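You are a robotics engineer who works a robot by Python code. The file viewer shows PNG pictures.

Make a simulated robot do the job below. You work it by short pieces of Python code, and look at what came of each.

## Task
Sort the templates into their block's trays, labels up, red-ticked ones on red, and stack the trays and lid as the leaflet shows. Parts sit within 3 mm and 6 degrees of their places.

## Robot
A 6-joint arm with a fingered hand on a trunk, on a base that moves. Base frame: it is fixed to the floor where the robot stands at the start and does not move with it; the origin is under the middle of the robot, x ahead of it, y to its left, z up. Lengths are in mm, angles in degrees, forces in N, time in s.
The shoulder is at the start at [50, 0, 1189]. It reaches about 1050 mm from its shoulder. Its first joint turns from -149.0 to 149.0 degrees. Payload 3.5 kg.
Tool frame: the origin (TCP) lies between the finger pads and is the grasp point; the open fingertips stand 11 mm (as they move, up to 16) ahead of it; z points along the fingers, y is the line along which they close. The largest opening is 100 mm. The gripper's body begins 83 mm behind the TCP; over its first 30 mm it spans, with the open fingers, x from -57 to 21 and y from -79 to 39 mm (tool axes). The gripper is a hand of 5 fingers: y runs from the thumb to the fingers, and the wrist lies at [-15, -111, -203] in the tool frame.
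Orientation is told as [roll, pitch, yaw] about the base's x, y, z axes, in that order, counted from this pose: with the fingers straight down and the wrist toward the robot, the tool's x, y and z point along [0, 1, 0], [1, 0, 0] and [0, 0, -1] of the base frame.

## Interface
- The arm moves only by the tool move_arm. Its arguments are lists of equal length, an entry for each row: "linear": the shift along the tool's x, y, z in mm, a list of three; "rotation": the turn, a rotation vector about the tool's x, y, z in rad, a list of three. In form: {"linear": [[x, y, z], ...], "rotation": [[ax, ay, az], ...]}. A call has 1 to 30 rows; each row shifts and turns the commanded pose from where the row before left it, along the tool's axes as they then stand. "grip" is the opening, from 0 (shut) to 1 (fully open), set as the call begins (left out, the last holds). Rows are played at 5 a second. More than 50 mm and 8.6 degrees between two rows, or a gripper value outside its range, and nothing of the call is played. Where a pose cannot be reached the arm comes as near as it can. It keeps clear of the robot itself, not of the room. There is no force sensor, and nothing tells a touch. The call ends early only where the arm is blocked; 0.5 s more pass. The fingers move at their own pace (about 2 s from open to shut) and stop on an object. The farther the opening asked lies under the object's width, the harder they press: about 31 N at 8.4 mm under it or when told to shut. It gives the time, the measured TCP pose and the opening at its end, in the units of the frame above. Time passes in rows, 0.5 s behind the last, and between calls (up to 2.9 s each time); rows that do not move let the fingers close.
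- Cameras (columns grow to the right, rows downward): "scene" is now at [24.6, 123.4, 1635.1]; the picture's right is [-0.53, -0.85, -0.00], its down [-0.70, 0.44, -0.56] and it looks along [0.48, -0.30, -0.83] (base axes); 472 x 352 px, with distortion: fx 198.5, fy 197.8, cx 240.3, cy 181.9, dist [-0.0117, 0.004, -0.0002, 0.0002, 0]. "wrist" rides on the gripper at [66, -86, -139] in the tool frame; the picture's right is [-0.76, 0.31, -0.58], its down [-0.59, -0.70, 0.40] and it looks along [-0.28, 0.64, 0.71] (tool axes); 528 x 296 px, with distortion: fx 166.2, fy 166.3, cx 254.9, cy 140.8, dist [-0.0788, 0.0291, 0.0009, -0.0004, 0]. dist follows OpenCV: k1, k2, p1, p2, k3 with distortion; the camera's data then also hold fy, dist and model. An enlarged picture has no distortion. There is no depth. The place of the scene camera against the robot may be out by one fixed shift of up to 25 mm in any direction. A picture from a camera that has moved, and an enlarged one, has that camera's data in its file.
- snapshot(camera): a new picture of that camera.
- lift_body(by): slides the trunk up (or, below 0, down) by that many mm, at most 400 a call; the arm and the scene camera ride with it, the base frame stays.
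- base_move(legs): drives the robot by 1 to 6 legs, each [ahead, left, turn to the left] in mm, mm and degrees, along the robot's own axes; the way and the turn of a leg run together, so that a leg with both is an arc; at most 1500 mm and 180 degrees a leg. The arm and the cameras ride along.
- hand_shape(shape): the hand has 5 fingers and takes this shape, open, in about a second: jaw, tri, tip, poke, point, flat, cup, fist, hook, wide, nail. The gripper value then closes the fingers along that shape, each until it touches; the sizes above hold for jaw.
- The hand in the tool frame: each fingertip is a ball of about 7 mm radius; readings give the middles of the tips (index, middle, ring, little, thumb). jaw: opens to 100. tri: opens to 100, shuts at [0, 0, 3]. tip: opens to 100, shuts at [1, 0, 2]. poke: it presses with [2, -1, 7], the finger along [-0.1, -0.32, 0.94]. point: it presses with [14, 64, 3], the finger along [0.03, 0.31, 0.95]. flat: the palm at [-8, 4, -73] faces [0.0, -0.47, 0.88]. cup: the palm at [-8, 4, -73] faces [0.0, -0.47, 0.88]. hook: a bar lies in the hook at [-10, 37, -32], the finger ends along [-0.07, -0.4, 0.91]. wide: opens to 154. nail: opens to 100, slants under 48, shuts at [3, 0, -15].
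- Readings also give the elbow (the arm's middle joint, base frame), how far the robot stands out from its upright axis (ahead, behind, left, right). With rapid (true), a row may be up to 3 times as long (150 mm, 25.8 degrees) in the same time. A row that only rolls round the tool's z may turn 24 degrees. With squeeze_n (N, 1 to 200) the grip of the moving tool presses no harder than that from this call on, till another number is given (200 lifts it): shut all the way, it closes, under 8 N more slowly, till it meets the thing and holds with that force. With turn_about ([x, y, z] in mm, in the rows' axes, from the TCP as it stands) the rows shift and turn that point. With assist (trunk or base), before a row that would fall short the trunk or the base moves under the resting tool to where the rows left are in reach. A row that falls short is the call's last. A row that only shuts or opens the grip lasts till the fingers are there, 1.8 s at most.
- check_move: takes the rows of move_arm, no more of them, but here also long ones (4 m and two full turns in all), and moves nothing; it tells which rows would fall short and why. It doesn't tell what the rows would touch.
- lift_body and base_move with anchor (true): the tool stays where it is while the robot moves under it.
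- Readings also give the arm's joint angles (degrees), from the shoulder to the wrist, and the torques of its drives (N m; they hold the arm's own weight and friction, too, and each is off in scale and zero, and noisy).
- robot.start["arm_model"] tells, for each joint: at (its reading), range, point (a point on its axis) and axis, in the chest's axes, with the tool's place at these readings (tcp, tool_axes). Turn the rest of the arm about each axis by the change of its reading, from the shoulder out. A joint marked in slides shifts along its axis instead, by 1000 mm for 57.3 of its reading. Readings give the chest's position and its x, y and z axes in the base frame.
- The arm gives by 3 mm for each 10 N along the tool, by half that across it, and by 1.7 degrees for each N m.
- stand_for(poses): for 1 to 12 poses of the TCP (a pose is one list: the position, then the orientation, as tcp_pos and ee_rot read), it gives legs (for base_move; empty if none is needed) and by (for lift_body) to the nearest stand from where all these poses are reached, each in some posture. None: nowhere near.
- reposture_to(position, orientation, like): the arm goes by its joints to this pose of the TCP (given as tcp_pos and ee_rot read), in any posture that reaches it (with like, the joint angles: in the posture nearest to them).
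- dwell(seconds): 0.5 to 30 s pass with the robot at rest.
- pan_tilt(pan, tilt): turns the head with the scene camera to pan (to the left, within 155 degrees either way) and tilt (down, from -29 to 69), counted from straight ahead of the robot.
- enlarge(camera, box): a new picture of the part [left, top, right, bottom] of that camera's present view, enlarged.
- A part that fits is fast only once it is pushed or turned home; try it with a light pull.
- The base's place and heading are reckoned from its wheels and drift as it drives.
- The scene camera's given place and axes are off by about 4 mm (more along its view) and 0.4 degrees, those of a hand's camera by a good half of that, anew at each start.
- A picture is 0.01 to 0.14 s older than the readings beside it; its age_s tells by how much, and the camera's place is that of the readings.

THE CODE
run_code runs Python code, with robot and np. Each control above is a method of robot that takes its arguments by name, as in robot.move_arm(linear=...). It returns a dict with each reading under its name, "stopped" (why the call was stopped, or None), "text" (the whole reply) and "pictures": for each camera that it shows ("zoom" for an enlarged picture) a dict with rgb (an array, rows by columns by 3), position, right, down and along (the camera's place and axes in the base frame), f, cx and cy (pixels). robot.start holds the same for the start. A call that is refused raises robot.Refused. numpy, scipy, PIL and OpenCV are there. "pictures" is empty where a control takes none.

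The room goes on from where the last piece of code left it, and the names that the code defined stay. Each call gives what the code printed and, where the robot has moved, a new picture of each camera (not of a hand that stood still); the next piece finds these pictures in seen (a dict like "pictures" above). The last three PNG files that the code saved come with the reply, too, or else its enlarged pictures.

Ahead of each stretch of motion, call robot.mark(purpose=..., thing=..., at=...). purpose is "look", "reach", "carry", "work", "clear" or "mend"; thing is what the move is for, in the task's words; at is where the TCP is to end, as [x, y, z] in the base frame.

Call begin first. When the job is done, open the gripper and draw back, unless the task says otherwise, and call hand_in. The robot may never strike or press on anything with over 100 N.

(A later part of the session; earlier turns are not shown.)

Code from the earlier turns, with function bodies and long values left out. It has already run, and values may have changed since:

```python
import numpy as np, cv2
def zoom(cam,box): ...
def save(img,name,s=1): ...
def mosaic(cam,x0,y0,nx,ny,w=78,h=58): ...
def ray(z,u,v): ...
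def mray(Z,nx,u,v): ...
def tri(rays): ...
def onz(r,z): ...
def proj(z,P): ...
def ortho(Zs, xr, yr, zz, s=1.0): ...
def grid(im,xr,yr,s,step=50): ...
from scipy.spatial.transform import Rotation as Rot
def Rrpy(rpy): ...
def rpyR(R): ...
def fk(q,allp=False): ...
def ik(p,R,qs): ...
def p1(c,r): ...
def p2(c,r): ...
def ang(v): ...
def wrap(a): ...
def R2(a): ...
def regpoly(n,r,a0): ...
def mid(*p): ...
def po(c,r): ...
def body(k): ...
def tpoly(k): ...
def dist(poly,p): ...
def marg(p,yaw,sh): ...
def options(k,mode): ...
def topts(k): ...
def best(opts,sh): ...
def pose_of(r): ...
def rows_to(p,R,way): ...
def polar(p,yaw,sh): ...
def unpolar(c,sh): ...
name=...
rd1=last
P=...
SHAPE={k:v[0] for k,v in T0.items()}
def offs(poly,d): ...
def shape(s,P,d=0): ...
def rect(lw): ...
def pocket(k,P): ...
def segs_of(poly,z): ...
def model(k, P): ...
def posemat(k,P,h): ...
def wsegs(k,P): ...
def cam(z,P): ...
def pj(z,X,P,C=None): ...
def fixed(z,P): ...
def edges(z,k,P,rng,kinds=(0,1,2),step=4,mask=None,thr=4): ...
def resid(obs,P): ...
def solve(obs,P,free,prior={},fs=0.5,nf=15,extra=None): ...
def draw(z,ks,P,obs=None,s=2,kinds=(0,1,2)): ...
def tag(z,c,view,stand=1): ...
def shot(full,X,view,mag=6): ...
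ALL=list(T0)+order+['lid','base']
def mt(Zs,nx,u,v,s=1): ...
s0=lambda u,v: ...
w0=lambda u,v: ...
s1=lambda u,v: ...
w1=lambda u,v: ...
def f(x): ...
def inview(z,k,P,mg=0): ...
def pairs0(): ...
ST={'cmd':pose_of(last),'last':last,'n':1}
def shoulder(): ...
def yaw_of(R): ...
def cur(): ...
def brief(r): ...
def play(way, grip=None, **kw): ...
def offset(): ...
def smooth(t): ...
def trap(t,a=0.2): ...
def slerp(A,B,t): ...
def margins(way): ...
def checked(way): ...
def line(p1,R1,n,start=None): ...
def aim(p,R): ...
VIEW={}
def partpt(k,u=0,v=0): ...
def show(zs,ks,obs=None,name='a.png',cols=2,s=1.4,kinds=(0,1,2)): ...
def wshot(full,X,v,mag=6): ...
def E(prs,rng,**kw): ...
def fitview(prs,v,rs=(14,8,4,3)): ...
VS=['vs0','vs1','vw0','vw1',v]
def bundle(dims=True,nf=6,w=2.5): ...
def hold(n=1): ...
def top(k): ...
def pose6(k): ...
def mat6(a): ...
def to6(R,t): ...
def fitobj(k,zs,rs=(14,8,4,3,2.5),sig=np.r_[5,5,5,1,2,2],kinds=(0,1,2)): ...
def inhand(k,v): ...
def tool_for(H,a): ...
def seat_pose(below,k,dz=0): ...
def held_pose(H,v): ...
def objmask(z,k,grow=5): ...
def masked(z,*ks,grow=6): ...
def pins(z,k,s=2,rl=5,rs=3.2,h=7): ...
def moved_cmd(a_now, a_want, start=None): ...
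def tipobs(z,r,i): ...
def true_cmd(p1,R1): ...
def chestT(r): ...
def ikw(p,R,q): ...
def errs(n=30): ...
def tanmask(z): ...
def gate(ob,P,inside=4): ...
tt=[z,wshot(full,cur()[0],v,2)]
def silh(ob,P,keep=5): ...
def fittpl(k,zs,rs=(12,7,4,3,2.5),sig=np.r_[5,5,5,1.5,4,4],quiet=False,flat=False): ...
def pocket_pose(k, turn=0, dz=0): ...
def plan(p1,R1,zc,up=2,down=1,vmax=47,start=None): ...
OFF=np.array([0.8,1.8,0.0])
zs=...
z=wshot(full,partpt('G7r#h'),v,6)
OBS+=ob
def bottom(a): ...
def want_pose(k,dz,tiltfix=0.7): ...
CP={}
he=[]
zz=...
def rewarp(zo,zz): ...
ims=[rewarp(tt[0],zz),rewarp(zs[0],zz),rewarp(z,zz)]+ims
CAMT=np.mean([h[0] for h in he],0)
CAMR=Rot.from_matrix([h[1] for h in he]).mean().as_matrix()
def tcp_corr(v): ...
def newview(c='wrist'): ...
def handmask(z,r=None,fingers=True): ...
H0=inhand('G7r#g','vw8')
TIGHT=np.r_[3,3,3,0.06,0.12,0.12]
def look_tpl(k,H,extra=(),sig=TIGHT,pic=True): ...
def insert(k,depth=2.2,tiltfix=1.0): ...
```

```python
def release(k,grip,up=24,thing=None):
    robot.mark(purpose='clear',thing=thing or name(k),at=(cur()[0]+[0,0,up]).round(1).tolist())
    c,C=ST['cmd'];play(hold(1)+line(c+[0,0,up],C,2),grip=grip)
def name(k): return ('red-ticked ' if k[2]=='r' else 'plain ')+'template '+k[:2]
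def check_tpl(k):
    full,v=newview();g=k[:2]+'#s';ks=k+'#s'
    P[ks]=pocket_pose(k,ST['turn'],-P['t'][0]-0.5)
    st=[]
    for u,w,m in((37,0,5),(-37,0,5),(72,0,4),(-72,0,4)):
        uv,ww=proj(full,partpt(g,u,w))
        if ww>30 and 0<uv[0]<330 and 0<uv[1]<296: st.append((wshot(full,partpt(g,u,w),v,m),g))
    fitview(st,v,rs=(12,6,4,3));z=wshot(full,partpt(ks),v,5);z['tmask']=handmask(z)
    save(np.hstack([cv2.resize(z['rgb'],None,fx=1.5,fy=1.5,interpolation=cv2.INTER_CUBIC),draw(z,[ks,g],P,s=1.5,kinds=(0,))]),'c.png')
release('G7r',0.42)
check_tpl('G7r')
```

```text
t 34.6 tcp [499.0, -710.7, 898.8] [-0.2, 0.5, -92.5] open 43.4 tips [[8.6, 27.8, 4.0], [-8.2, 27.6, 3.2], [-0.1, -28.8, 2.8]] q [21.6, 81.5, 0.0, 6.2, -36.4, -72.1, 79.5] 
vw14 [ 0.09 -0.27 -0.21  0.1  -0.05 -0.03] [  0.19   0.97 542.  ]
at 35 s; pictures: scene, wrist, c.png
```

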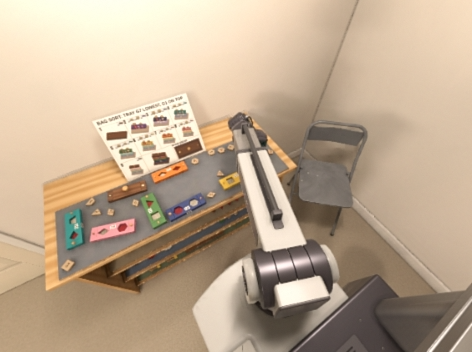

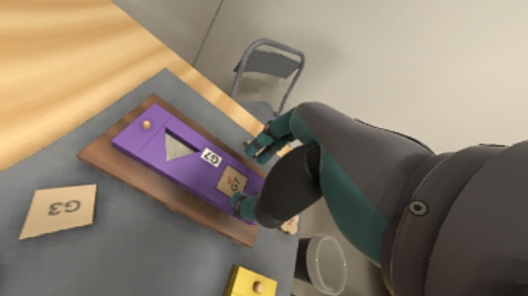

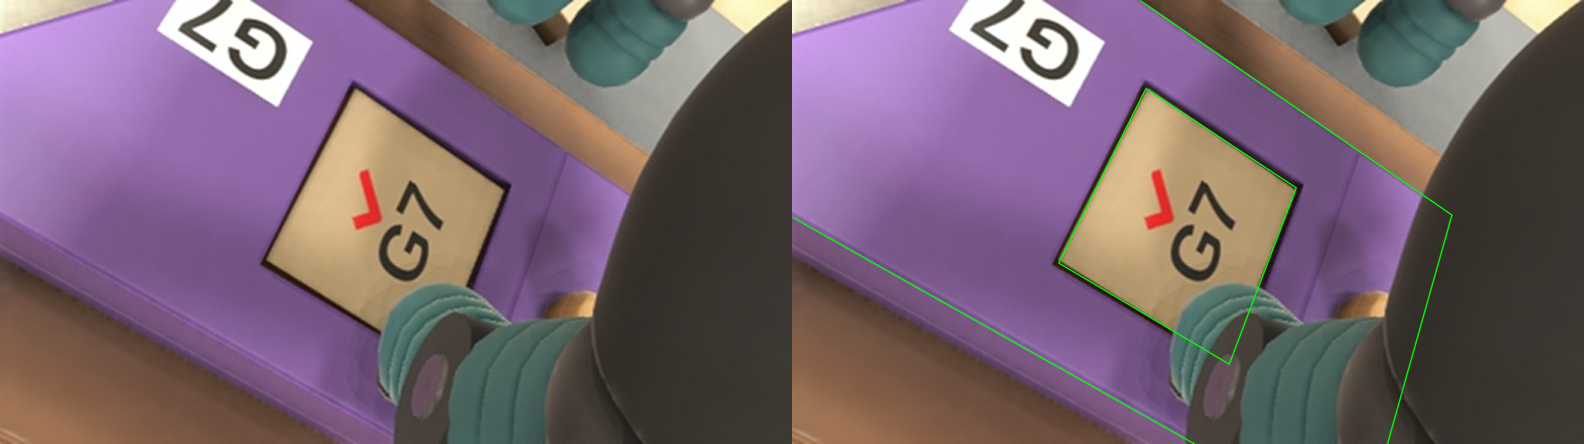

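```python
LF=[tri([ray(fixed(z_,P),*u) for z_,u in ob_])[0] for ob_ in([s0(470,562),s1(511,350)],[s0(863,400),s1(946,193)],[s0(342,208),s1(284,48)])]
print(np.round(LF))
LN=np.cross(LF[1]-LF[0],LF[2]-LF[0]);LN/=np.linalg.norm(LN);LN*=-np.sign(LN[0]);print(LN)
def plan(p1,R1,zc,up=2,down=1,vmax=47,start=None,via=None):
    p0,R0_=start or ST['cmd'];sh=shoulder();y0,y1=yaw_of(R0_),yaw_of(R1);p1=np.array(p1,float)
    L0=Rrpy([0,0,y0]).T@R0_;L1=Rrpy([0,0,y1]).T@R1
    c0,c1=polar(p0,y0,sh),polar(p1,y1,sh);zc=max(zc,p0[2],p1[2]);ya,yb=c0[0]+c0[3],c1[0]+c1[3]
    rmin=min(492,c0[1],c1[1]);rmax=max(785,c0[1],c1[1])
    for N in range(up+down+2,90):
        way=[];nu=max(up+1.5,(zc-p0[2])/22);nd=max(down+2.5,(zc-p1[2])/16)
        for i in range(1,N+1):
            h=float(trap((i-up)/(N-up-down),min(0.3,1.8/(N-up-down))));y=ya+(yb-ya)*h;p=p0+(p1-p0)*h
            if via is not None: p[:2]+=np.array(via)*4*h*(1-h)
            c=polar(p,y,sh);c[1]=np.clip(c[1],rmin,rmax);p,_=unpolar(c,sh)
            p[2]=zc-(zc-p0[2])*(1-smooth(i/nu))-(zc-p1[2])*(1-smooth((N-i)/nd))
            way.append((p,Rrpy([0,0,y])@slerp(L0,L1,h)))
        way[-1]=(p1,R1)
        l,ro=rows_to(p0,R0_,way)
        if N>=nu+nd-1 and np.linalg.norm(l,axis=1).max()<vmax and np.degrees(np.linalg.norm(ro,axis=1)).max()<8.5: return way
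ONTABLE=[k for k in ALL if k not in('G7','G7r')];STACK=['G7']
def boxes(skip=()):
    B=[]
    for k in ONTABLE+[g+'#s' for g in STACK]:
        if k in skip: continue
        S,K=wsegs(k,P);poly=S[K==0][:,0,:2];zt=S[K==0][0,0,2];B.append((k,poly,zt))
        if k[:3]=='lid': B.append(('knob',partpt(k)[:2]+regpoly(8,14,0),zt+26))
        elif k not in SHAPE:
            for u,r in((-73.5,5.5),(73.5,3.5)): B.append((k+'pin',partpt(k,u)[:2]+regpoly(8,r*1.08,0),zt+7))
    return B
def handpts(op,shape='tri'):
    h=op/2+8.5;S=[([0,-h-1,3.3],8),([0,-h-10,-16],11),([0,-h/2-25,-50],14),([0,-22,-85],24),([-15,10,-85],34),([-15,-20,-125],45),([66,-86,-139],28),([-15,-60,-165],45),([-15,-111,-203],55),([-23,-18,-46],9),([-33,-18,-52],9)]
    for x in(9,-9): S+=[([x,h,3.7],7),([x,h+5,-18],9),([x,h/2+22,-55],12)]
    return np.array([s[0] for s in S],float),np.array([s[1] for s in S],float)
def clearance(way,op,held=None,skip=()):
    X,r=handpts(op)
    if held:
        k,Hh=held;S,K,h=model(k,P);b=S[K==1];b=np.concatenate([b[:,0]+(b[:,1]-b[:,0])*t for t in np.arange(0,1,0.5 if k in SHAPE else 0.1)])
        X=np.vstack([X,b@Hh[0].T+Hh[1]]);r=np.r_[r,np.zeros(len(b))]
    B=boxes(skip);out=[];prev=ST['cmd']
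    for p,R in way:
        m=(99,'')
        for t in(0.5,1):
            W=X@slerp(prev[1],R,t).T+prev[0]+(p-prev[0])*t+OFF
            d=((W-LF[0])@LN-r)[(W[:,1]<LF[0][1]+40)&(W[:,1]>LF[1][1]-40)]
            if len(d): m=min(m,(d.min(),'leaflet'))
            for kk,poly,zt in B:
                for w,rr in zip(W,r):
                    if w[2]-rr>zt+30 or np.abs(poly-w[:2]).min(0).max()>140: continue
                    dd=np.hypot(max(dist(poly,w),0),max(w[2]-zt,0))-rr
                    m=min(m,(dd,kk))
        out.append(m);prev=(p,R)
    print('clear',' '.join('%.0f%s'%(d,k) if d<25 else '.' for d,k in out));return out
def grasp_pose(k,ga,off=(0,0),h=9.5):
    # ga: thumb-to-fingers direction in the part's frame; off: middle of the pinch in the part's frame
    a=P[k];Rg=Rrpy([0,0,a[2]+ga]);return np.r_[a[:2]+R2(a[2])@np.array(off,float),P['z0'][0]+h+3.6]+Rg@[0,1.9,0],Rg
k='G7w';tgt,Rg=grasp_pose(k,90,(0,-3.8),9.0)
way=checked(plan(tgt+[0,0,22]-OFF,Rg,zc=903,up=0,down=1));print(np.array([np.r_[w[0],yaw_of(w[1])] for w in way]).round());clearance(way,43);
```

```text
[[ 687.  -88.  829.]
 [ 675. -504.  825.]
 [ 840.  -94. 1085.]]
[-0.85689224  0.01980547  0.51511498]
rows 20 reach 534..724 j5 73.3 rel 73 | every row is in reach
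[[ 499. -699.  902.  -92.]
 [ 503. -662.  903.  -88.]
 [ 508. -617.  903.  -84.]
 [ 513. -572.  903.  -80.]
 [ 518. -526.  903.  -76.]
 [ 523. -481.  903.  -72.]
 [ 528. -436.  903.  -68.]
 [ 533. -391.  903.  -64.]
 [ 539. -345.  903.  -60.]
 [ 544. -300.  903.  -56.]
 [ 549. -255.  903.  -51.]
 [ 554. -210.  903.  -47.]
 [ 559. -164.  903.  -43.]
 [ 564. -119.  903.  -39.]
 [ 569.  -74.  903.  -35.]
 [ 574.  -29.  903.  -31.]
 [ 579.   17.  901.  -27.]
 [ 583.   54.  888.  -24.]
 [ 584.   66.  872.  -22.]
 [ 584.   66.  865.  -22.]]
clear 25G7#s . . . . . . . . . . . . . 23knob 24knob . . . 19G7w
at 35 s; pictures: scene, wrist
```

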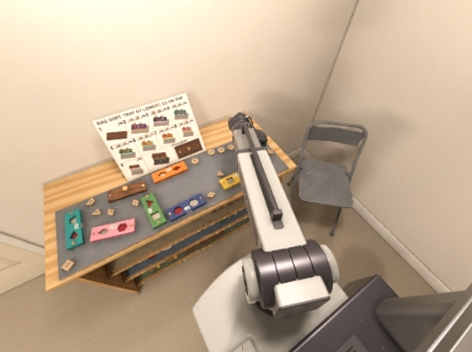

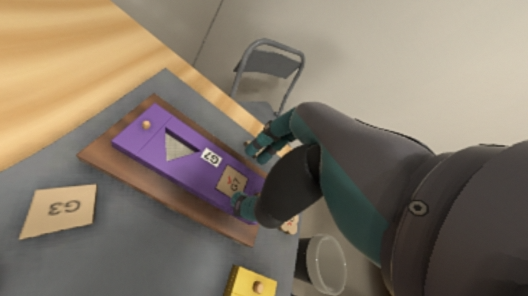

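```python
def statics(full,v,skip=(),n=4,first=(),occl=()):
    # the nearest resting parts that the wrist camera sees past the hand
    c=full['position'];cand=[];fm=handmask(full)
    for k in ONTABLE+[g+'#s' for g in STACK[-1:]]:
        if k in skip or k=='base' and STACK: continue
        for u in((0,) if k in SHAPE else(-50,50)):
            X=partpt(k,u);uv,w=proj(full,X)
            if w>40 and 25<uv[0]<500 and 15<uv[1]<280 and (k in first or not fm[int(uv[1]),int(uv[0])]): cand.append((np.linalg.norm(X-c)-1000*(k in first),k,X,w))
    cand.sort(key=lambda t:t[0]);out=[]
    for d,k,X,w in cand[:n]:
        m=int(np.clip(w/(32 if k in SHAPE else 45),2,6));z=wshot(full,X,v,m)
        oc=[o for o in list(occl)+[g+'#s' for g in STACK] if o!=k and partpt(o)[2]>X[2]+3]
        out.append((masked(z,*oc,grow=10) if oc else z,k))
    return out
def look_pick(k,pic=True):
    full,v=newview();st=statics(full,v,n=5,first=(k,))
    ob=fitview(st,v,rs=(16,9,5,3));VS.append(v)
    a=P[k].copy();zs=[z for z,kk in st if kk==k]
    if k in SHAPE: o2=fittpl(k,zs,rs=(5,3,2.5),flat=True,quiet=True,sig=np.r_[3,3,3])
    else: o2=fitobj(k,zs,rs=(5,3))
    OBS.extend(E(st,3,step=7))
    print(k,P[k].round(2),'moved',(P[k]-a).round(2),'tcp-cmd',(tcp_corr(v)[0]-ST['cmd'][0]).round(2))
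    if pic: show([s[0] for s in st[:4]],list({s[1] for s in st}),ob,s=1.2)
robot.mark(purpose='reach',thing=name(k),at=tgt.round(1).tolist())
play(way,grip=0.33)
look_pick(k)
```

```text
t 39.6 tcp [586.9, 68.7, 867.5] [-0.1, 0.1, -22.7] open 33.5 tips [[9.0, 23.1, 4.1], [-9.5, 23.6, 3.8], [0.0, -24.1, 3.2]] q [-42.2, 80.7, 0.0, 14.2, -36.0, -67.7, 75.2] 
vw15 [ 1.2  -2.1  -0.6  -0.01 -0.03  0.01] [  0.24   0.9  509.  ]
G7w [ 587.08   67.21 -112.59] moved [ 0.17 -0.21 -0.11] tcp-cmd [ 0.63 -0.21  2.18]
at 40 s; pictures: scene, wrist, a.png
```

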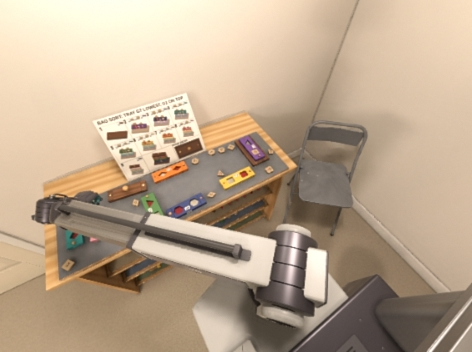

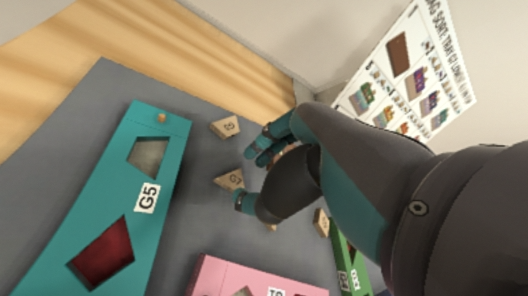

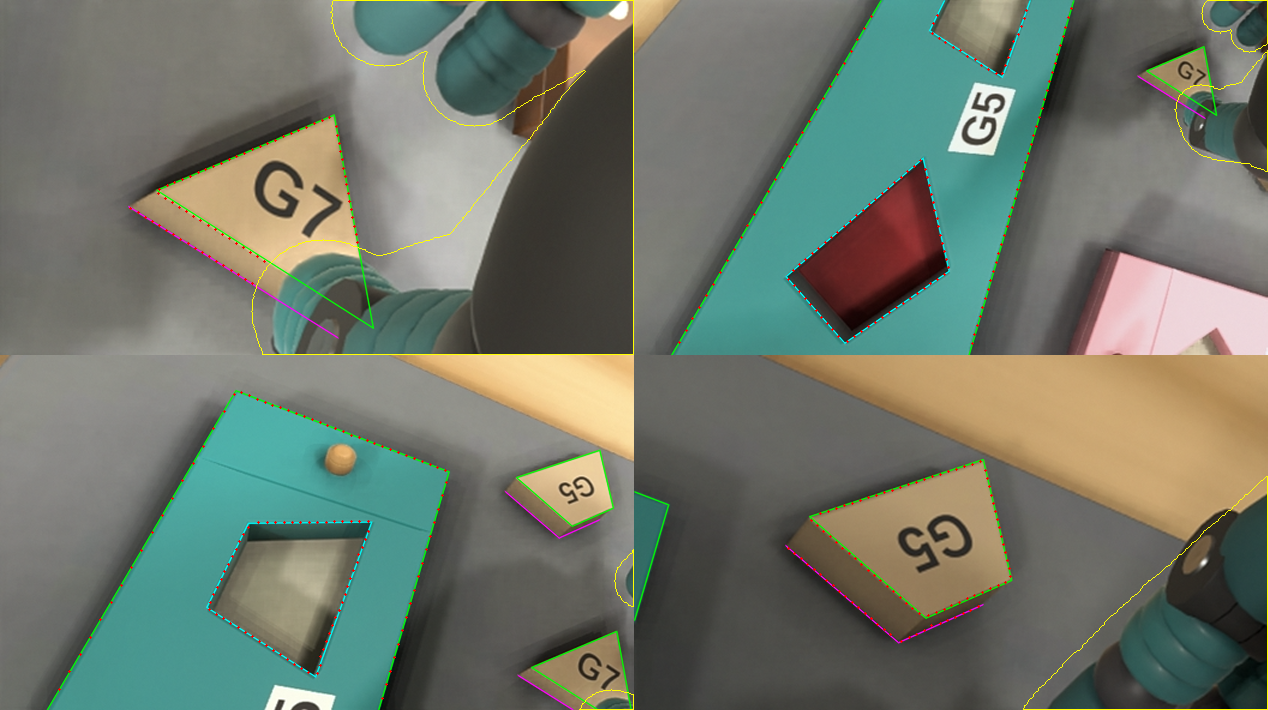

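```python
def grab(k,ga,off,grip,sq,h=9.0,n=3):
    tgt,Rg=grasp_pose(k,ga,off,h)
    play(line(*true_cmd(tgt,Rg),n),grip=grip)
    full,v=newview();st=statics(full,v,skip=(k,),n=3,occl=(k,));fitview(st,v,rs=(10,5,3));e=tcp_corr(v)[0]-tgt;print('grasp err',e.round(2))
    assert np.abs(e[:2]).max()<2.5 and abs(e[2])<1.2
    play(hold(1),grip=0,squeeze_n=sq)
    return look_held(k)
def look_held(k):
    full,v=newview();st=statics(full,v,skip=(k,),n=3,occl=(k,));ob=fitview(st,v,rs=(10,5,3));VS.append(v);OBS.extend(ob)
    kh=k+'#h';P[kh]=pose6(k)
    if k in SHAPE:
        zs=[wshot(full,partpt(kh),v,6)];zs[0]['tmask']=handmask(zs[0],fingers=False)
        o2=fittpl(kh,zs,rs=(16,10,6,4,3),flat=True);Hh=inhand(kh,v)
        P[k+'#f']=P[kh].copy();fittpl(k+'#f',zs,rs=(4,3))
        save(np.hstack([cv2.resize(zs[0]['rgb'],None,fx=1.5,fy=1.5,interpolation=cv2.INTER_CUBIC),draw(zs[0],[kh],P,o2,s=1.5)]),'a.png')
    else:
        zs=trayshots(full,v,kh);o2=fitobj(kh,zs);Hh=inhand(kh,v);show(zs,[kh],o2,s=1.2)
    ST['gz']=zs;print('moved',(P[kh]-pose6(k)).round(2));return Hh
def trayshots(full,v,kh):
    p,R=tcp_corr(v);s=np.sign((partpt(kh,10)-partpt(kh))@R[:,0])
    return [wshot(full,partpt(kh,s*u,s*w),v,m) for u,w,m in((50,0,3),(65,0,6),(25,0,6),(-70,20,6))]
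H0=grab(k,90,(0,-3.8),0.33,6)
```

```text
t 40.6 tcp [585.6, 70.3, 842.6] [-0.1, 0.1, -22.7] open 33.5 tips [[9.0, 23.1, 4.1], [-9.5, 23.6, 3.8], [0.0, -24.1, 3.2]] q [-42.3, 78.8, 0.0, 14.5, -36.5, -66.2, 76.5] 
vw16 [ 0.53 -3.02  0.36 -0.02 -0.05  0.05] [  0.31   0.89 235.  ]
grasp err [-0.68 -0.44 -0.54]
t 41.9 tcp [585.6, 70.3, 842.8] [-0.1, 0.1, -22.7] open 19.7 tips [[8.0, 20.0, 3.2], [-9.4, 15.7, 4.1], [0.8, -15.3, 2.0]] q [-42.3, 78.8, 0.0, 14.5, -36.5, -66.2, 76.5] 
vw17 [-0.65 -3.47  2.13  0.31 -0.04  0.18] [  0.29   0.84 231.  ]
G7w#h flat [ 588.75   66.32 -114.18  840.84    0.      0.  ] [  0.1    0.79 100.  ]
in hand [0.51 5.32 2.65] [-91.68  -0.19  -0.21]
G7w#f free [ 588.71   66.36 -114.32  841.19   -1.16    0.74] [  0.11   0.9  100.  ]
moved [ 1.67 -0.89 -1.6   0.    0.    0.  ]
at 42 s; pictures: scene, wrist, a.png
```

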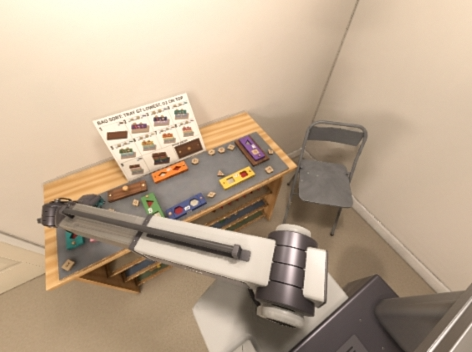

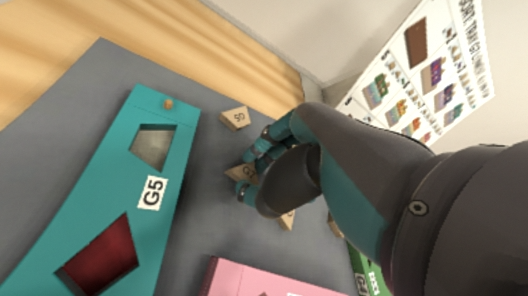

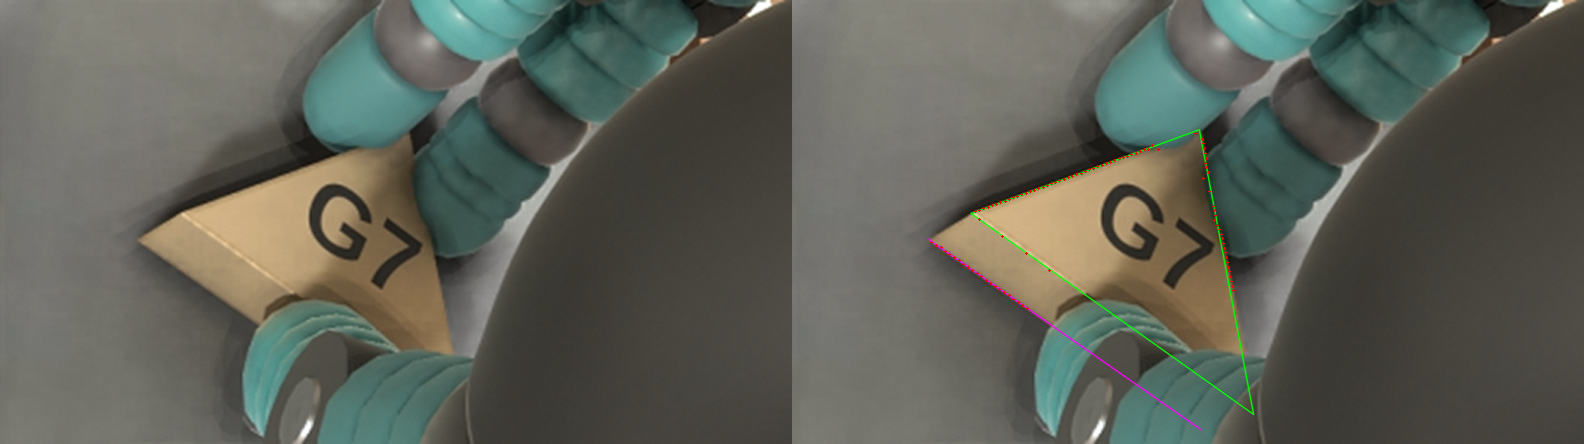

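```python
import time;t0=time.time()
print(len(OBS),len(VS))
full,v=newview();st=statics(full,v,skip=(k,),n=7,occl=(k,));ob=fitview(st,v,rs=(10,5,3));VS.append(v);OBS.extend(ob)
show([s[0] for s in st],list({s[1] for s in st}),ob,s=1.0,cols=3)
bundle();print(time.time()-t0)
for vv in('vw15','vw17',v): print(vv,tcp_corr(vv)[0].round(2),rpyR(tcp_corr(vv)[1]).round(2))
print(ST['cmd'][0],rpyR(ST['cmd'][1]))
```

```text
126 17
vw18 [-0.61 -3.69  2.47  0.39  0.02  0.22] [  0.31   0.83 241.  ]
(np.float64(0.142804727953454), np.float64(0.9665367121507472), 12312)
z0 [829.66]; T [15.9]; t [10.83]; Tb [18.42]; LW [169.82  57.99]; cl [0.95]; st [-4.98 -6.95  6.13]; sr [ 0.12  0.21 -0.19]; wt [ 1.33 -0.48  0.86]; wr [ 0.08 -0.08 -0.07]; odo [-4.47 -0.46  0.32]; vw11 [-0.61  0.7   0.08  0.05  0.02 -0.03]; vw12 [-0.63  0.74  0.11  0.05  0.01 -0.05]; vw13 [-0.06 -1.18  0.78 -0.08  0.01  0.07]; vw15 [ 0.48  0.12 -0.52  0.02 -0.01  0.03]; vw17 [-0.11 -0.31  0.41 -0.02 -0.01 -0.01]; vw18 [-0.12 -0.3   0.42 -0.02 -0.01 -0.01]; 
19.96880030632019
vw15 [584.28  68.44 866.82] [ -0.08   0.11 -22.61]
vw17 [583.79  70.03 842.29] [ -0.13   0.11 -22.69]
vw18 [583.78  70.05 842.31] [ -0.13   0.12 -22.69]
[584.69985931  68.15611156 840.43970175] [  0.10003857  -0.08576451 -22.43017066]
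at 42 s; pictures: a.png
```

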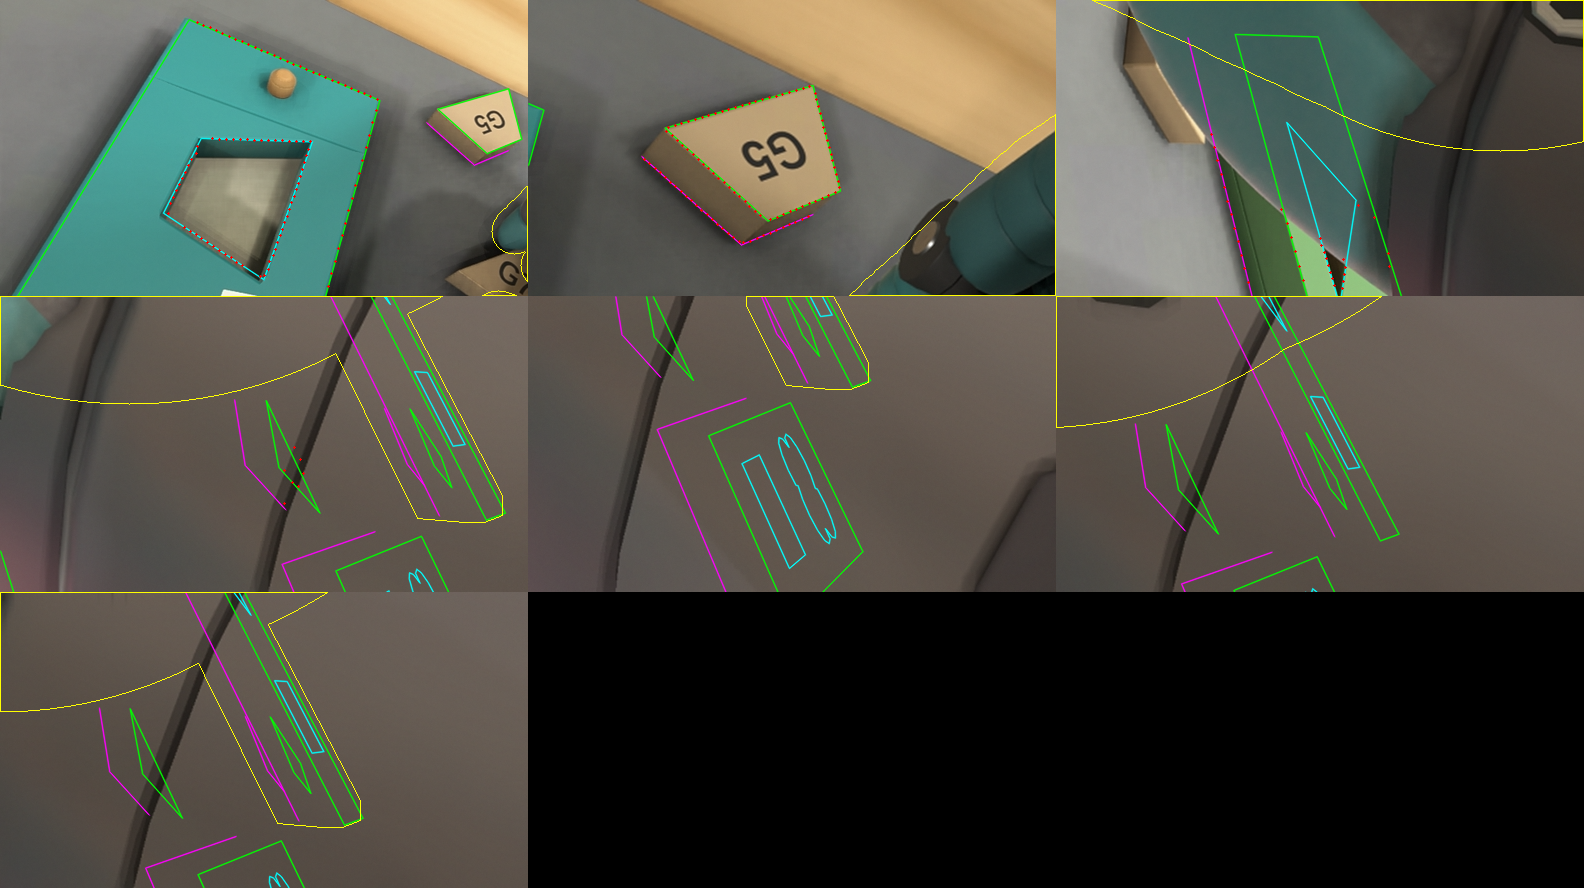

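```python
_hm=handmask
def handmask(z,r=None,fingers=True):
    m=_hm(z,r,fingers);u0=int(z['cx']+0.42*z['f']);m[:,max(u0,0):]=True;return m
def statics(full,v,skip=(),n=4,first=(),occl=()):
    c=full['position'];cand=[];fm=handmask(full)
    for k in ONTABLE+[g+'#s' for g in STACK[-1:]]:
        if k in skip or k=='base' and STACK: continue
        for u in((0,) if k in SHAPE else(-55,-20,50)):
            X=partpt(k,u);uv,w=proj(full,X)
            if w>40 and 8<uv[0]<320 and 5<uv[1]<292 and (k in first or not fm[int(uv[1]),int(uv[0])]): cand.append((np.linalg.norm(X-c)-1000*(k in first)+120*(u==-20),k,X,w))
    cand.sort(key=lambda t:t[0]);out=[]
    for d,k,X,w in cand[:n]:
        m=int(np.clip(w/(32 if k in SHAPE else 45),2,6));z=wshot(full,X,v,m)
        oc=[o for o in list(occl)+[g+'#s' for g in STACK] if o!=k and partpt(o)[2]>X[2]-1 and proj(full,partpt(o))[1]>60]
        out.append((masked(z,*oc,grow=10) if oc else z,k))
    return out
OBS=[o for o in OBS if o[0]['view'] not in('vw17','vw18') and not(o[0]['view']=='vw15' and o[1] not in('G5','G5w','G7w','G1'))]
VS=[x for x in VS if x not in('vw17','vw18')]
full,v=newview();st=statics(full,v,skip=(k,),n=5,occl=(k,));ob=fitview(st,v,rs=(10,5,3));VS.append(v);OBS.extend(ob)
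show([s[0] for s in st],list({s[1] for s in st}),ob,s=1.0,cols=3,name='b.png')
bundle(nf=4)
H0=look_held(k);print(tcp_corr(ST['v'])[0],P['tri'],P['otri'])
```

```text
vw19 [ 0.07 -0.89  0.41  0.04  0.01  0.08] [  0.15   0.91 336.  ]
(np.float64(0.13851222354826254), np.float64(0.9755351681957186), 12099)
z0 [829.74]; T [15.87]; t [10.82]; Tb [18.42]; LW [169.83  58.  ]; cl [0.96]; st [-4.99 -7.16  6.04]; sr [ 0.11  0.21 -0.2 ]; wt [ 1.33 -0.48  0.86]; wr [ 0.08 -0.08 -0.07]; odo [-4.48 -0.47  0.32]; vw10 [-0.05 -0.13 -0.51 -0.   -0.   -0.02]; vw11 [-0.61  0.71  0.1   0.05  0.02 -0.03]; vw12 [-0.63  0.75  0.14  0.04  0.01 -0.05]; vw13 [-0.07 -1.17  0.81 -0.08  0.01  0.07]; vw15 [ 0.38  0.15 -0.45  0.02 -0.01  0.01]; vw19 [-0.09 -0.65  0.41 -0.04 -0.01  0.01]; 
vw20 [-0.14 -0.62  0.43 -0.06 -0.03  0.02] [  0.11   0.92 337.  ]
G7w#h flat [ 588.66   68.4  -114.29  840.56    0.      0.  ] [  0.1    0.81 100.  ]
in hand [0.69 4.94 1.81] [-91.63   0.15  -0.09]
G7w#f free [ 588.79   68.21 -114.46  840.38   -1.26    0.55] [  0.11   0.9  100.  ]
moved [ 2.29 -0.86 -1.74  0.    0.    0.  ]
[583.84246271  69.66876006 842.38487903] [21.02745568 14.01901845 14.        ] [0.07233868 2.99497841]
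at 42 s; pictures: b.png, a.png
```

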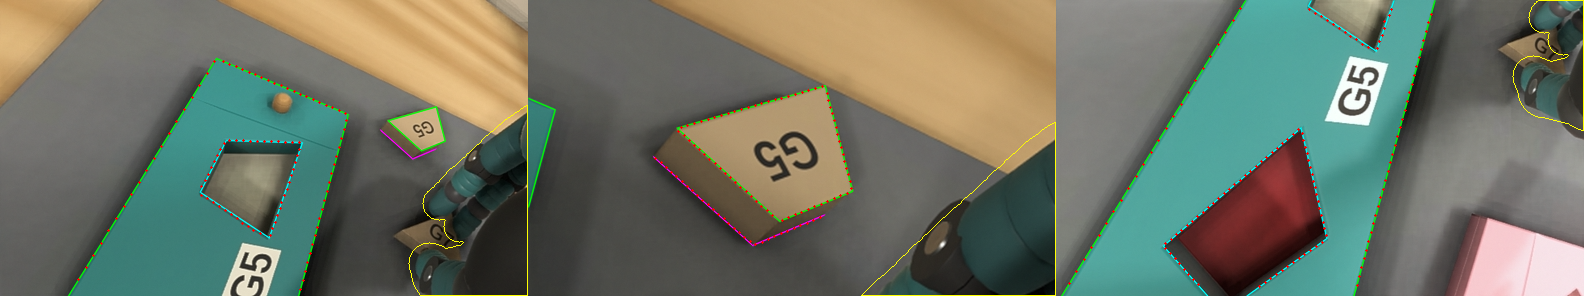

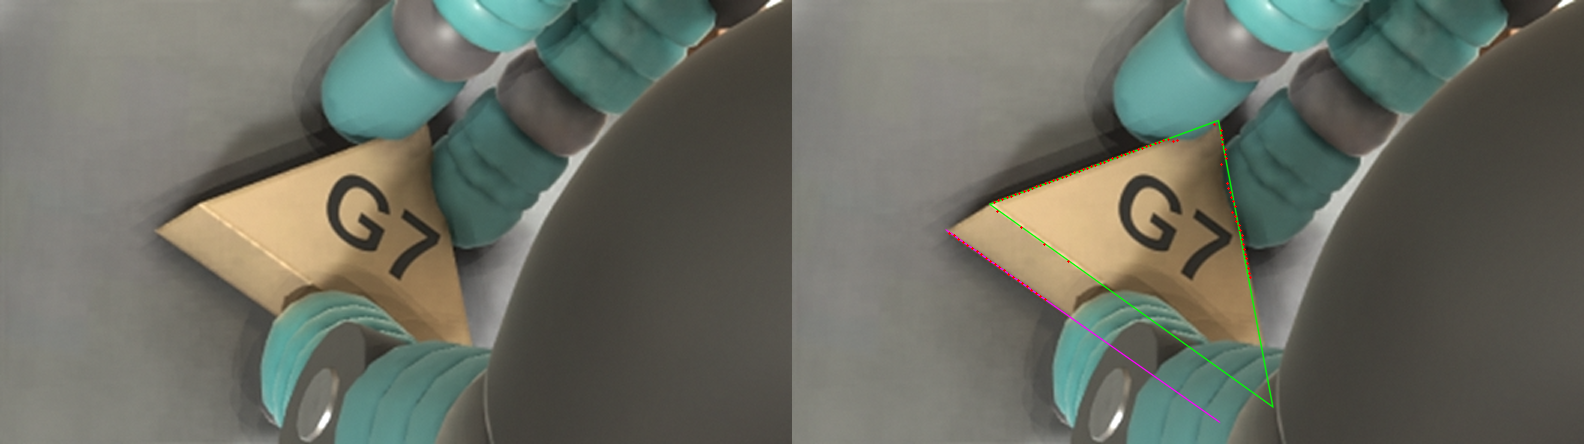

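```python
def carry_tpl(k,H,turn,zc,hover=4.5,off=None,via=None,up=2,op=None):
    ST['turn']=turn;ONTABLE.remove(k) if k in ONTABLE else None
    p1,R1=tool_for(H,pocket_pose(k,turn,hover))
    way=checked(plan(p1-(OFF if off is None else np.array(off)),R1,zc=max(zc,p1[2]+20),up=up,down=1,via=via))
    cl=clearance(way,ST['last']['opening'],held=(k,H));print('yaw',round(yaw_of(way[0][1])),'->',round(yaw_of(R1)))
    assert min(c[0] for c in cl[2:-2])>8
    robot.mark(purpose='carry',thing=name(k),at=(p1-[0,0,hover+2]).round(1).tolist())
    play(way)
carry_tpl(k,H0,0,905,off=[0.5,0.9,-0.3])
H=look_tpl(k,H0,extra=['G5r'])
```

```text
rows 22 reach 545..781 j5 103.6 rel 125 | every row is in reach
clear . . . . . 22knob . . . . . . . . . . . . . 17G7#spin 9G7#s 5G7#s
yaw -22 -> 90
t 47.5 tcp [574.0, -709.6, 882.0] [0.0, 0.1, 89.9] open 17.6 tips [[9.1, 17.8, 3.8], [-9.4, 14.2, 2.3], [0.0, -14.7, 3.2]] q [34.1, 82.4, 0.0, 17.3, 30.7, -103.1, -122.4] 
vw21 [-1.29 -0.75 -0.33 -0.29 -0.05 -0.1 ] [  0.34   0.85 807.  ]
G7w#h free [ 572.64 -705.46   -1.18  880.24   -0.28    0.03] [ 0.08  0.8  84.  ]
in hand [1.06 5.16 1.8 ] [-91.01   0.13  -0.07]
bottom err [-0.04  1.39  4.94  0.35] tilt [-0.3  0. ] tcp [ 573.68 -710.61  882.08] tcp-cmd [0.81 2.12 0.16]
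at 48 s; pictures: scene, wrist, a.png, b.png
```

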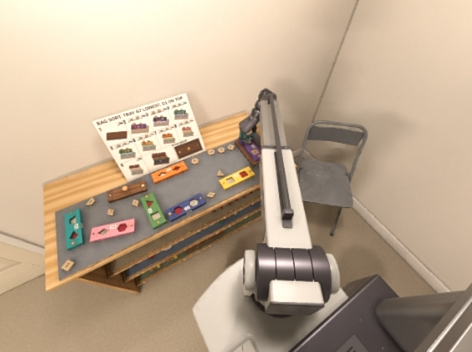

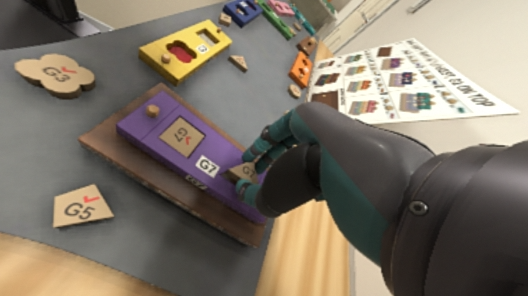

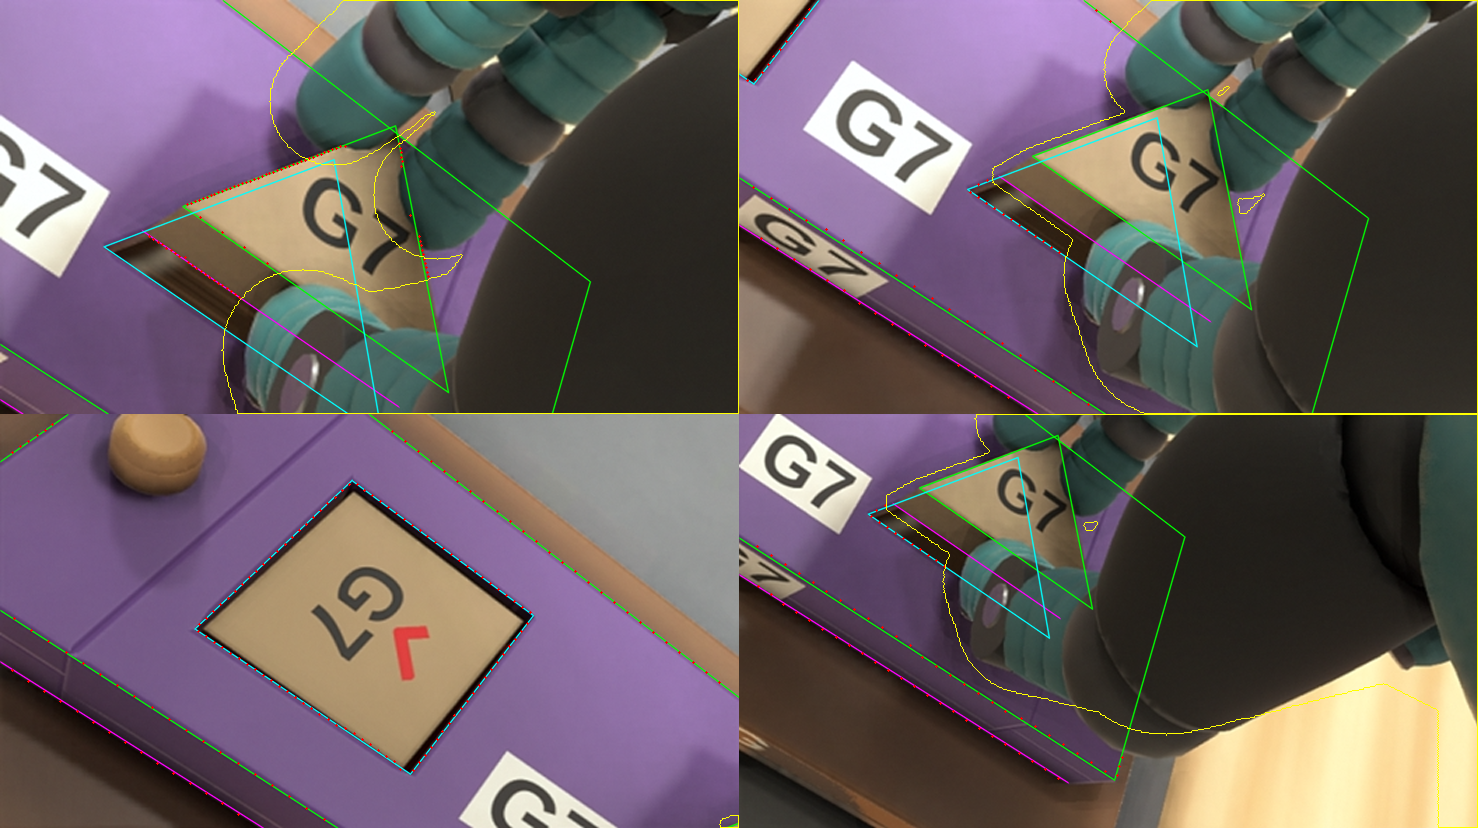

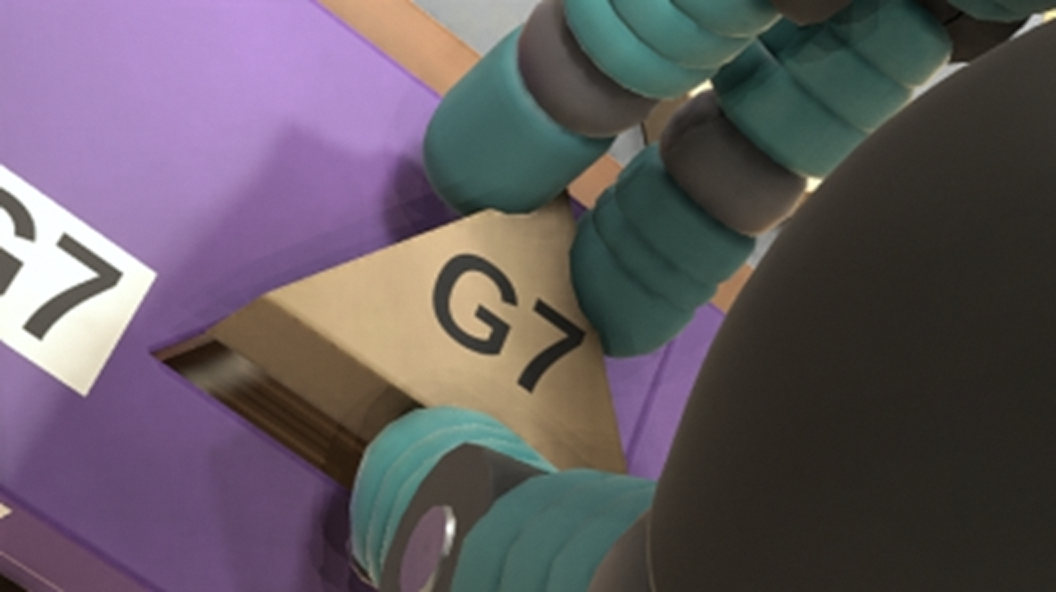

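```python
FILLED={'G7r':-90}
def fillmask(z,g):
    for kk,tn in FILLED.items():
        if kk[:2]==g[:2]:
            P[kk+'#s']=pocket_pose(kk,tn,-P['t'][0]);S,K=wsegs(kk+'#s',P);X=S[K==0][:,0];X=X+(X-X.mean(0))*0.22
            if proj(z,X)[1].min()<25: continue
            m=z['mask'].astype(np.uint8);cv2.fillConvexPoly(m,cv2.convexHull(np.clip(pj(z,X,P),-5000,5000).astype(np.int32)),1);z=dict(z);z['mask']=m>0
    return z
def stackshots(full,v,g,occl=()):
    st=[]
    for u,w,m in((37,0,5),(-37,0,5),(74,0,4),(-74,0,4),(0,24,4),(0,-24,4)):
        uv,ww=proj(full,partpt(g,u,w))
        if ww>30 and 0<uv[0]<315 and 0<uv[1]<296: st.append((fillmask(masked(wshot(full,partpt(g,u,w),v,m),*occl,grow=5),g),g))
    return st
def look_tpl(k,H,extra=(),sig=TIGHT,pic=True,keep=True):
    full,v=newview();g=k[:2]+'#s';kh=k+'#h'
    P[kh]=held_pose(H,v)
    z=wshot(full,partpt(kh),v,6);z['tmask']=handmask(z,fingers=False)
    st=stackshots(full,v,g,(kh,))+[(masked(wshot(full,partpt(e),v,4),kh,g,grow=10),e) for e in extra]
    ob=fitview(st,v,rs=(14,8,4,3))
    if keep: VS.append(v);OBS.extend(ob)
    P[kh]=held_pose(H,v);o2=fittpl(kh,[z],sig=sig);H2=inhand(kh,v)
    w=pocket_pose(k,ST['turn']);ST['err']=np.r_[bottom(P[kh])-bottom(w),wrap(P[kh][2]-w[2])]
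    print('bottom err',ST['err'].round(2),'tilt',P[kh][4:].round(1),'tcp',tcp_corr(v)[0].round(2),'tcp-cmd',(tcp_corr(v)[0]-ST['cmd'][0]).round(2))
    if pic:
        a=cv2.resize(z['rgb'],None,fx=1.5,fy=1.5,interpolation=cv2.INTER_CUBIC);b=draw(z,[kh,g],P,o2,s=1.5)
        c=np.hstack([draw(s[0],[g],P,ob,s=1) for s in (st*3)[:3]]);save(np.vstack([np.hstack([a,b]),c]),'a.png')
    return H2
def dropview(v):
    global OBS,VS
    OBS=[o for o in OBS if o[0]['view']!=v];VS=[x for x in VS if x!=v]
dropview('vw21')
H=look_tpl(k,H0)
```

```text
vw22 [-1.12 -1.7  -1.76  0.18  0.02  0.03] [  0.22   0.82 431.  ]
G7w#h free [ 572.43 -705.09   -1.04  879.47    0.19    0.1 ] [ 0.08  0.79 86.  ]
in hand [1.06 5.16 1.81] [-91.01   0.14  -0.07]
bottom err [-0.26  1.85  4.18  0.48] tilt [0.2 0.1] tcp [ 573.48 -710.25  881.27] tcp-cmd [ 0.62  2.49 -0.65]
at 48 s; pictures: a.png
```

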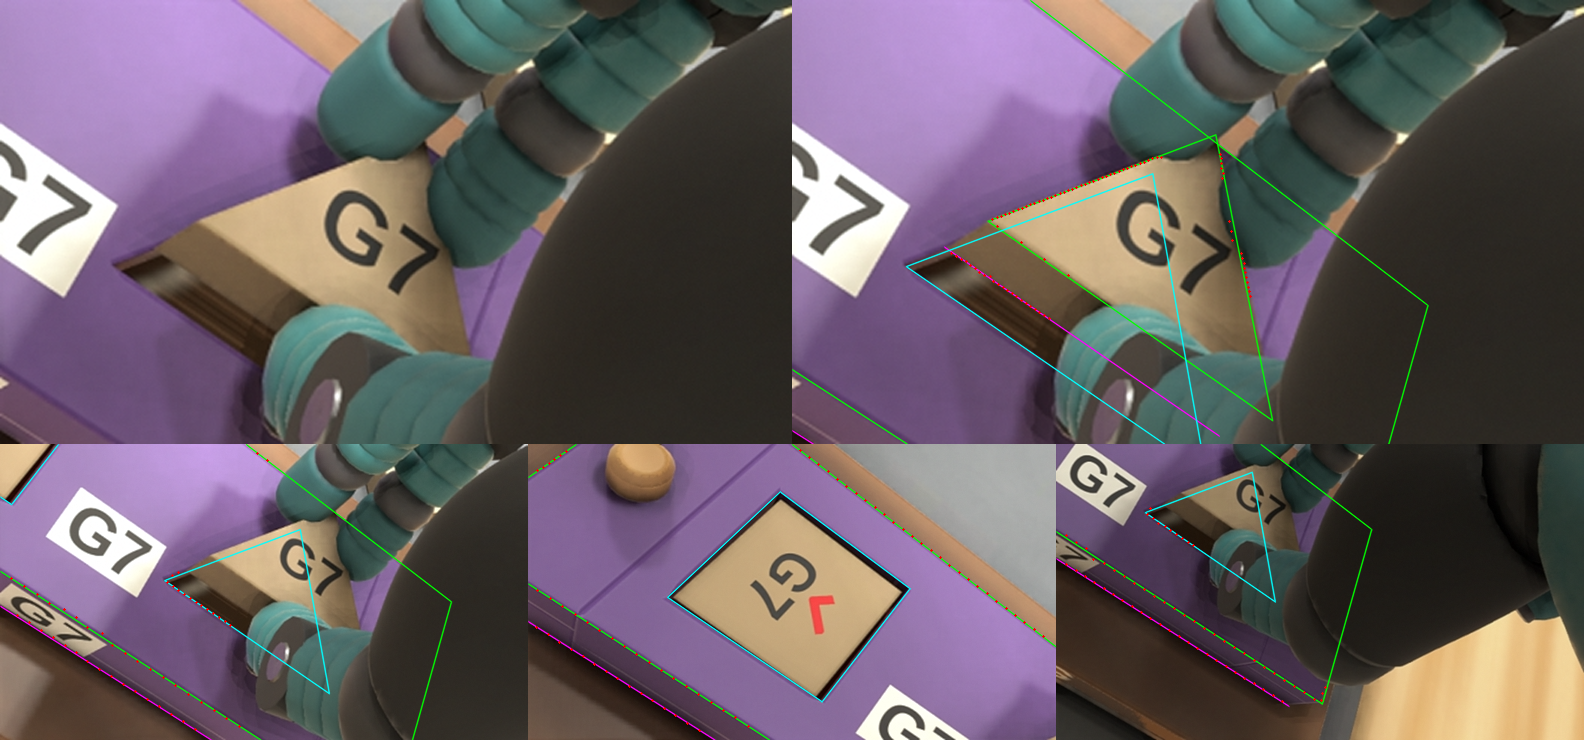

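```python
dropview('vw22')
OBS=[silh(o,P,keep=6) if o[0]['cam']=='w' else o for o in OBS]
def fitview(prs,v,rs=(14,8,4,3),also=None):
    pr={v:(0,np.r_[.5,.5,.5,.06,.06,.06])};fr=[v]
    if also: pr[also]=(P[also].copy(),np.r_[.15,.15,.1,1,1,1]);fr.append((also,[0,1,2]))
    for rng in rs:
        obs=E(prs,rng,kinds=(0,2) if rng>5 else (0,1,2),step=7)
        if rng<=5: obs=[silh(o,P,keep=6) for o in obs]
        r=solve(obs,P,fr if rng<=5 else [v],prior=pr,fs=max(0.5,rng/5))
    print(v,P[v].round(2),np.round(r,2),(P[also]-pr[also][0])[:3].round(2) if also else '');return obs
bundle(nf=6);print(P['G7#s'].round(2),P['base'].round(2),P['LWb'],P['pu'],P['sq'],P['tri'],P['otri'])
def look_tpl(k,H,sig=TIGHT,pic=True,keep=True):
    full,v=newview();g=k[:2]+'#s';kh=k+'#h'
    P[kh]=held_pose(H,v)
    z=wshot(full,partpt(kh),v,6);z['tmask']=handmask(z,fingers=False)
    st=stackshots(full,v,g,(kh,));ex=[s for s in statics(full,v,skip=(g,),n=4,occl=(kh,))]
    ob=fitview(st+ex,v,rs=(14,8,4,3),also=g)
    if keep: VS.append(v);OBS.extend([o for o in ob if o[1]!=g])
    P[kh]=held_pose(H,v);o2=fittpl(kh,[z],sig=sig);H2=inhand(kh,v)
    w=pocket_pose(k,ST['turn']);ST['err']=np.r_[bottom(P[kh])-bottom(w),wrap(P[kh][2]-w[2])]
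    print('bottom err',ST['err'].round(2),'tilt',P[kh][4:].round(1),'tcp',tcp_corr(v)[0].round(2),'tcp-cmd',(tcp_corr(v)[0]-ST['cmd'][0]).round(2))
    if pic:
        a=cv2.resize(z['rgb'],None,fx=1.5,fy=1.5,interpolation=cv2.INTER_CUBIC);b=draw(z,[kh,g],P,o2,s=1.5)
        c=np.hstack([draw(s[0],[s[1]],P,ob,s=1) for s in (st[1:2]+ex+st*3)[:3]]);save(np.vstack([np.hstack([a,b]),c]),'a.png')
    return H2
P['G7w#g']=np.r_[588.66,68.4,-114.29,top('G7w'),0,0];fittpl('G7w#g',ST['gz'],rs=(6,4,3),flat=True);H0=inhand('G7w#g','vw20')
H=look_tpl(k,H0)
```

```text
(np.float64(0.13275131302413798), np.float64(0.9787683823529412), 10880)
z0 [829.69]; T [15.9]; t [10.86]; Tb [18.47]; LW [169.9   58.01]; cl [0.97]; st [-4.87 -6.99  5.71]; sr [ 0.12  0.2  -0.2 ]; wt [ 1.25 -0.47  0.8 ]; wr [ 0.09 -0.07 -0.07]; odo [-4.5  -0.3   0.31]; vw11 [-0.57  0.7   0.05  0.05  0.02 -0.03]; vw12 [-0.59  0.74  0.1   0.04  0.02 -0.05]; vw13 [-0.03 -1.16  0.77 -0.08  0.01  0.07]; vw15 [ 0.4   0.36 -0.47  0.03 -0.01  0.  ]; vw19 [-0.06 -0.43  0.38 -0.03 -0.01  0.01]; vw20 [-0.06 -0.43  0.38 -0.03 -0.01  0.01]; 
[ 535.65 -708.91   -1.55  864.42   -0.09   -0.01] [ 534.94 -709.59   -1.54] [198.95356027  99.15645173] [36.9914861] [16.00739262] [21.01067336 14.00389069 14.        ] [0.04912029 2.997533  ]
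G7w#g flat [ 588.66   68.72 -114.29  840.54    0.      0.  ] [ 0.11  0.83 99.  ]
in hand [0.76 4.88 1.72] [-91.62   0.13  -0.11]
vw23 [-1.03 -1.48 -1.13 -0.03  0.1   0.  ] [  0.21   0.95 785.  ] [ 0.09 -0.28  0.04]
G7w#h free [ 572.31 -705.5    -1.06  879.76    0.      0.16] [ 0.08  0.81 84.  ]
in hand [1.13 5.1  1.72] [-90.99   0.12  -0.1 ]
bottom err [-0.57  1.68  4.48  0.45] tilt [0.  0.2] tcp [ 573.44 -710.59  881.49] tcp-cmd [ 0.57  2.14 -0.43]
at 48 s; pictures: a.png
```

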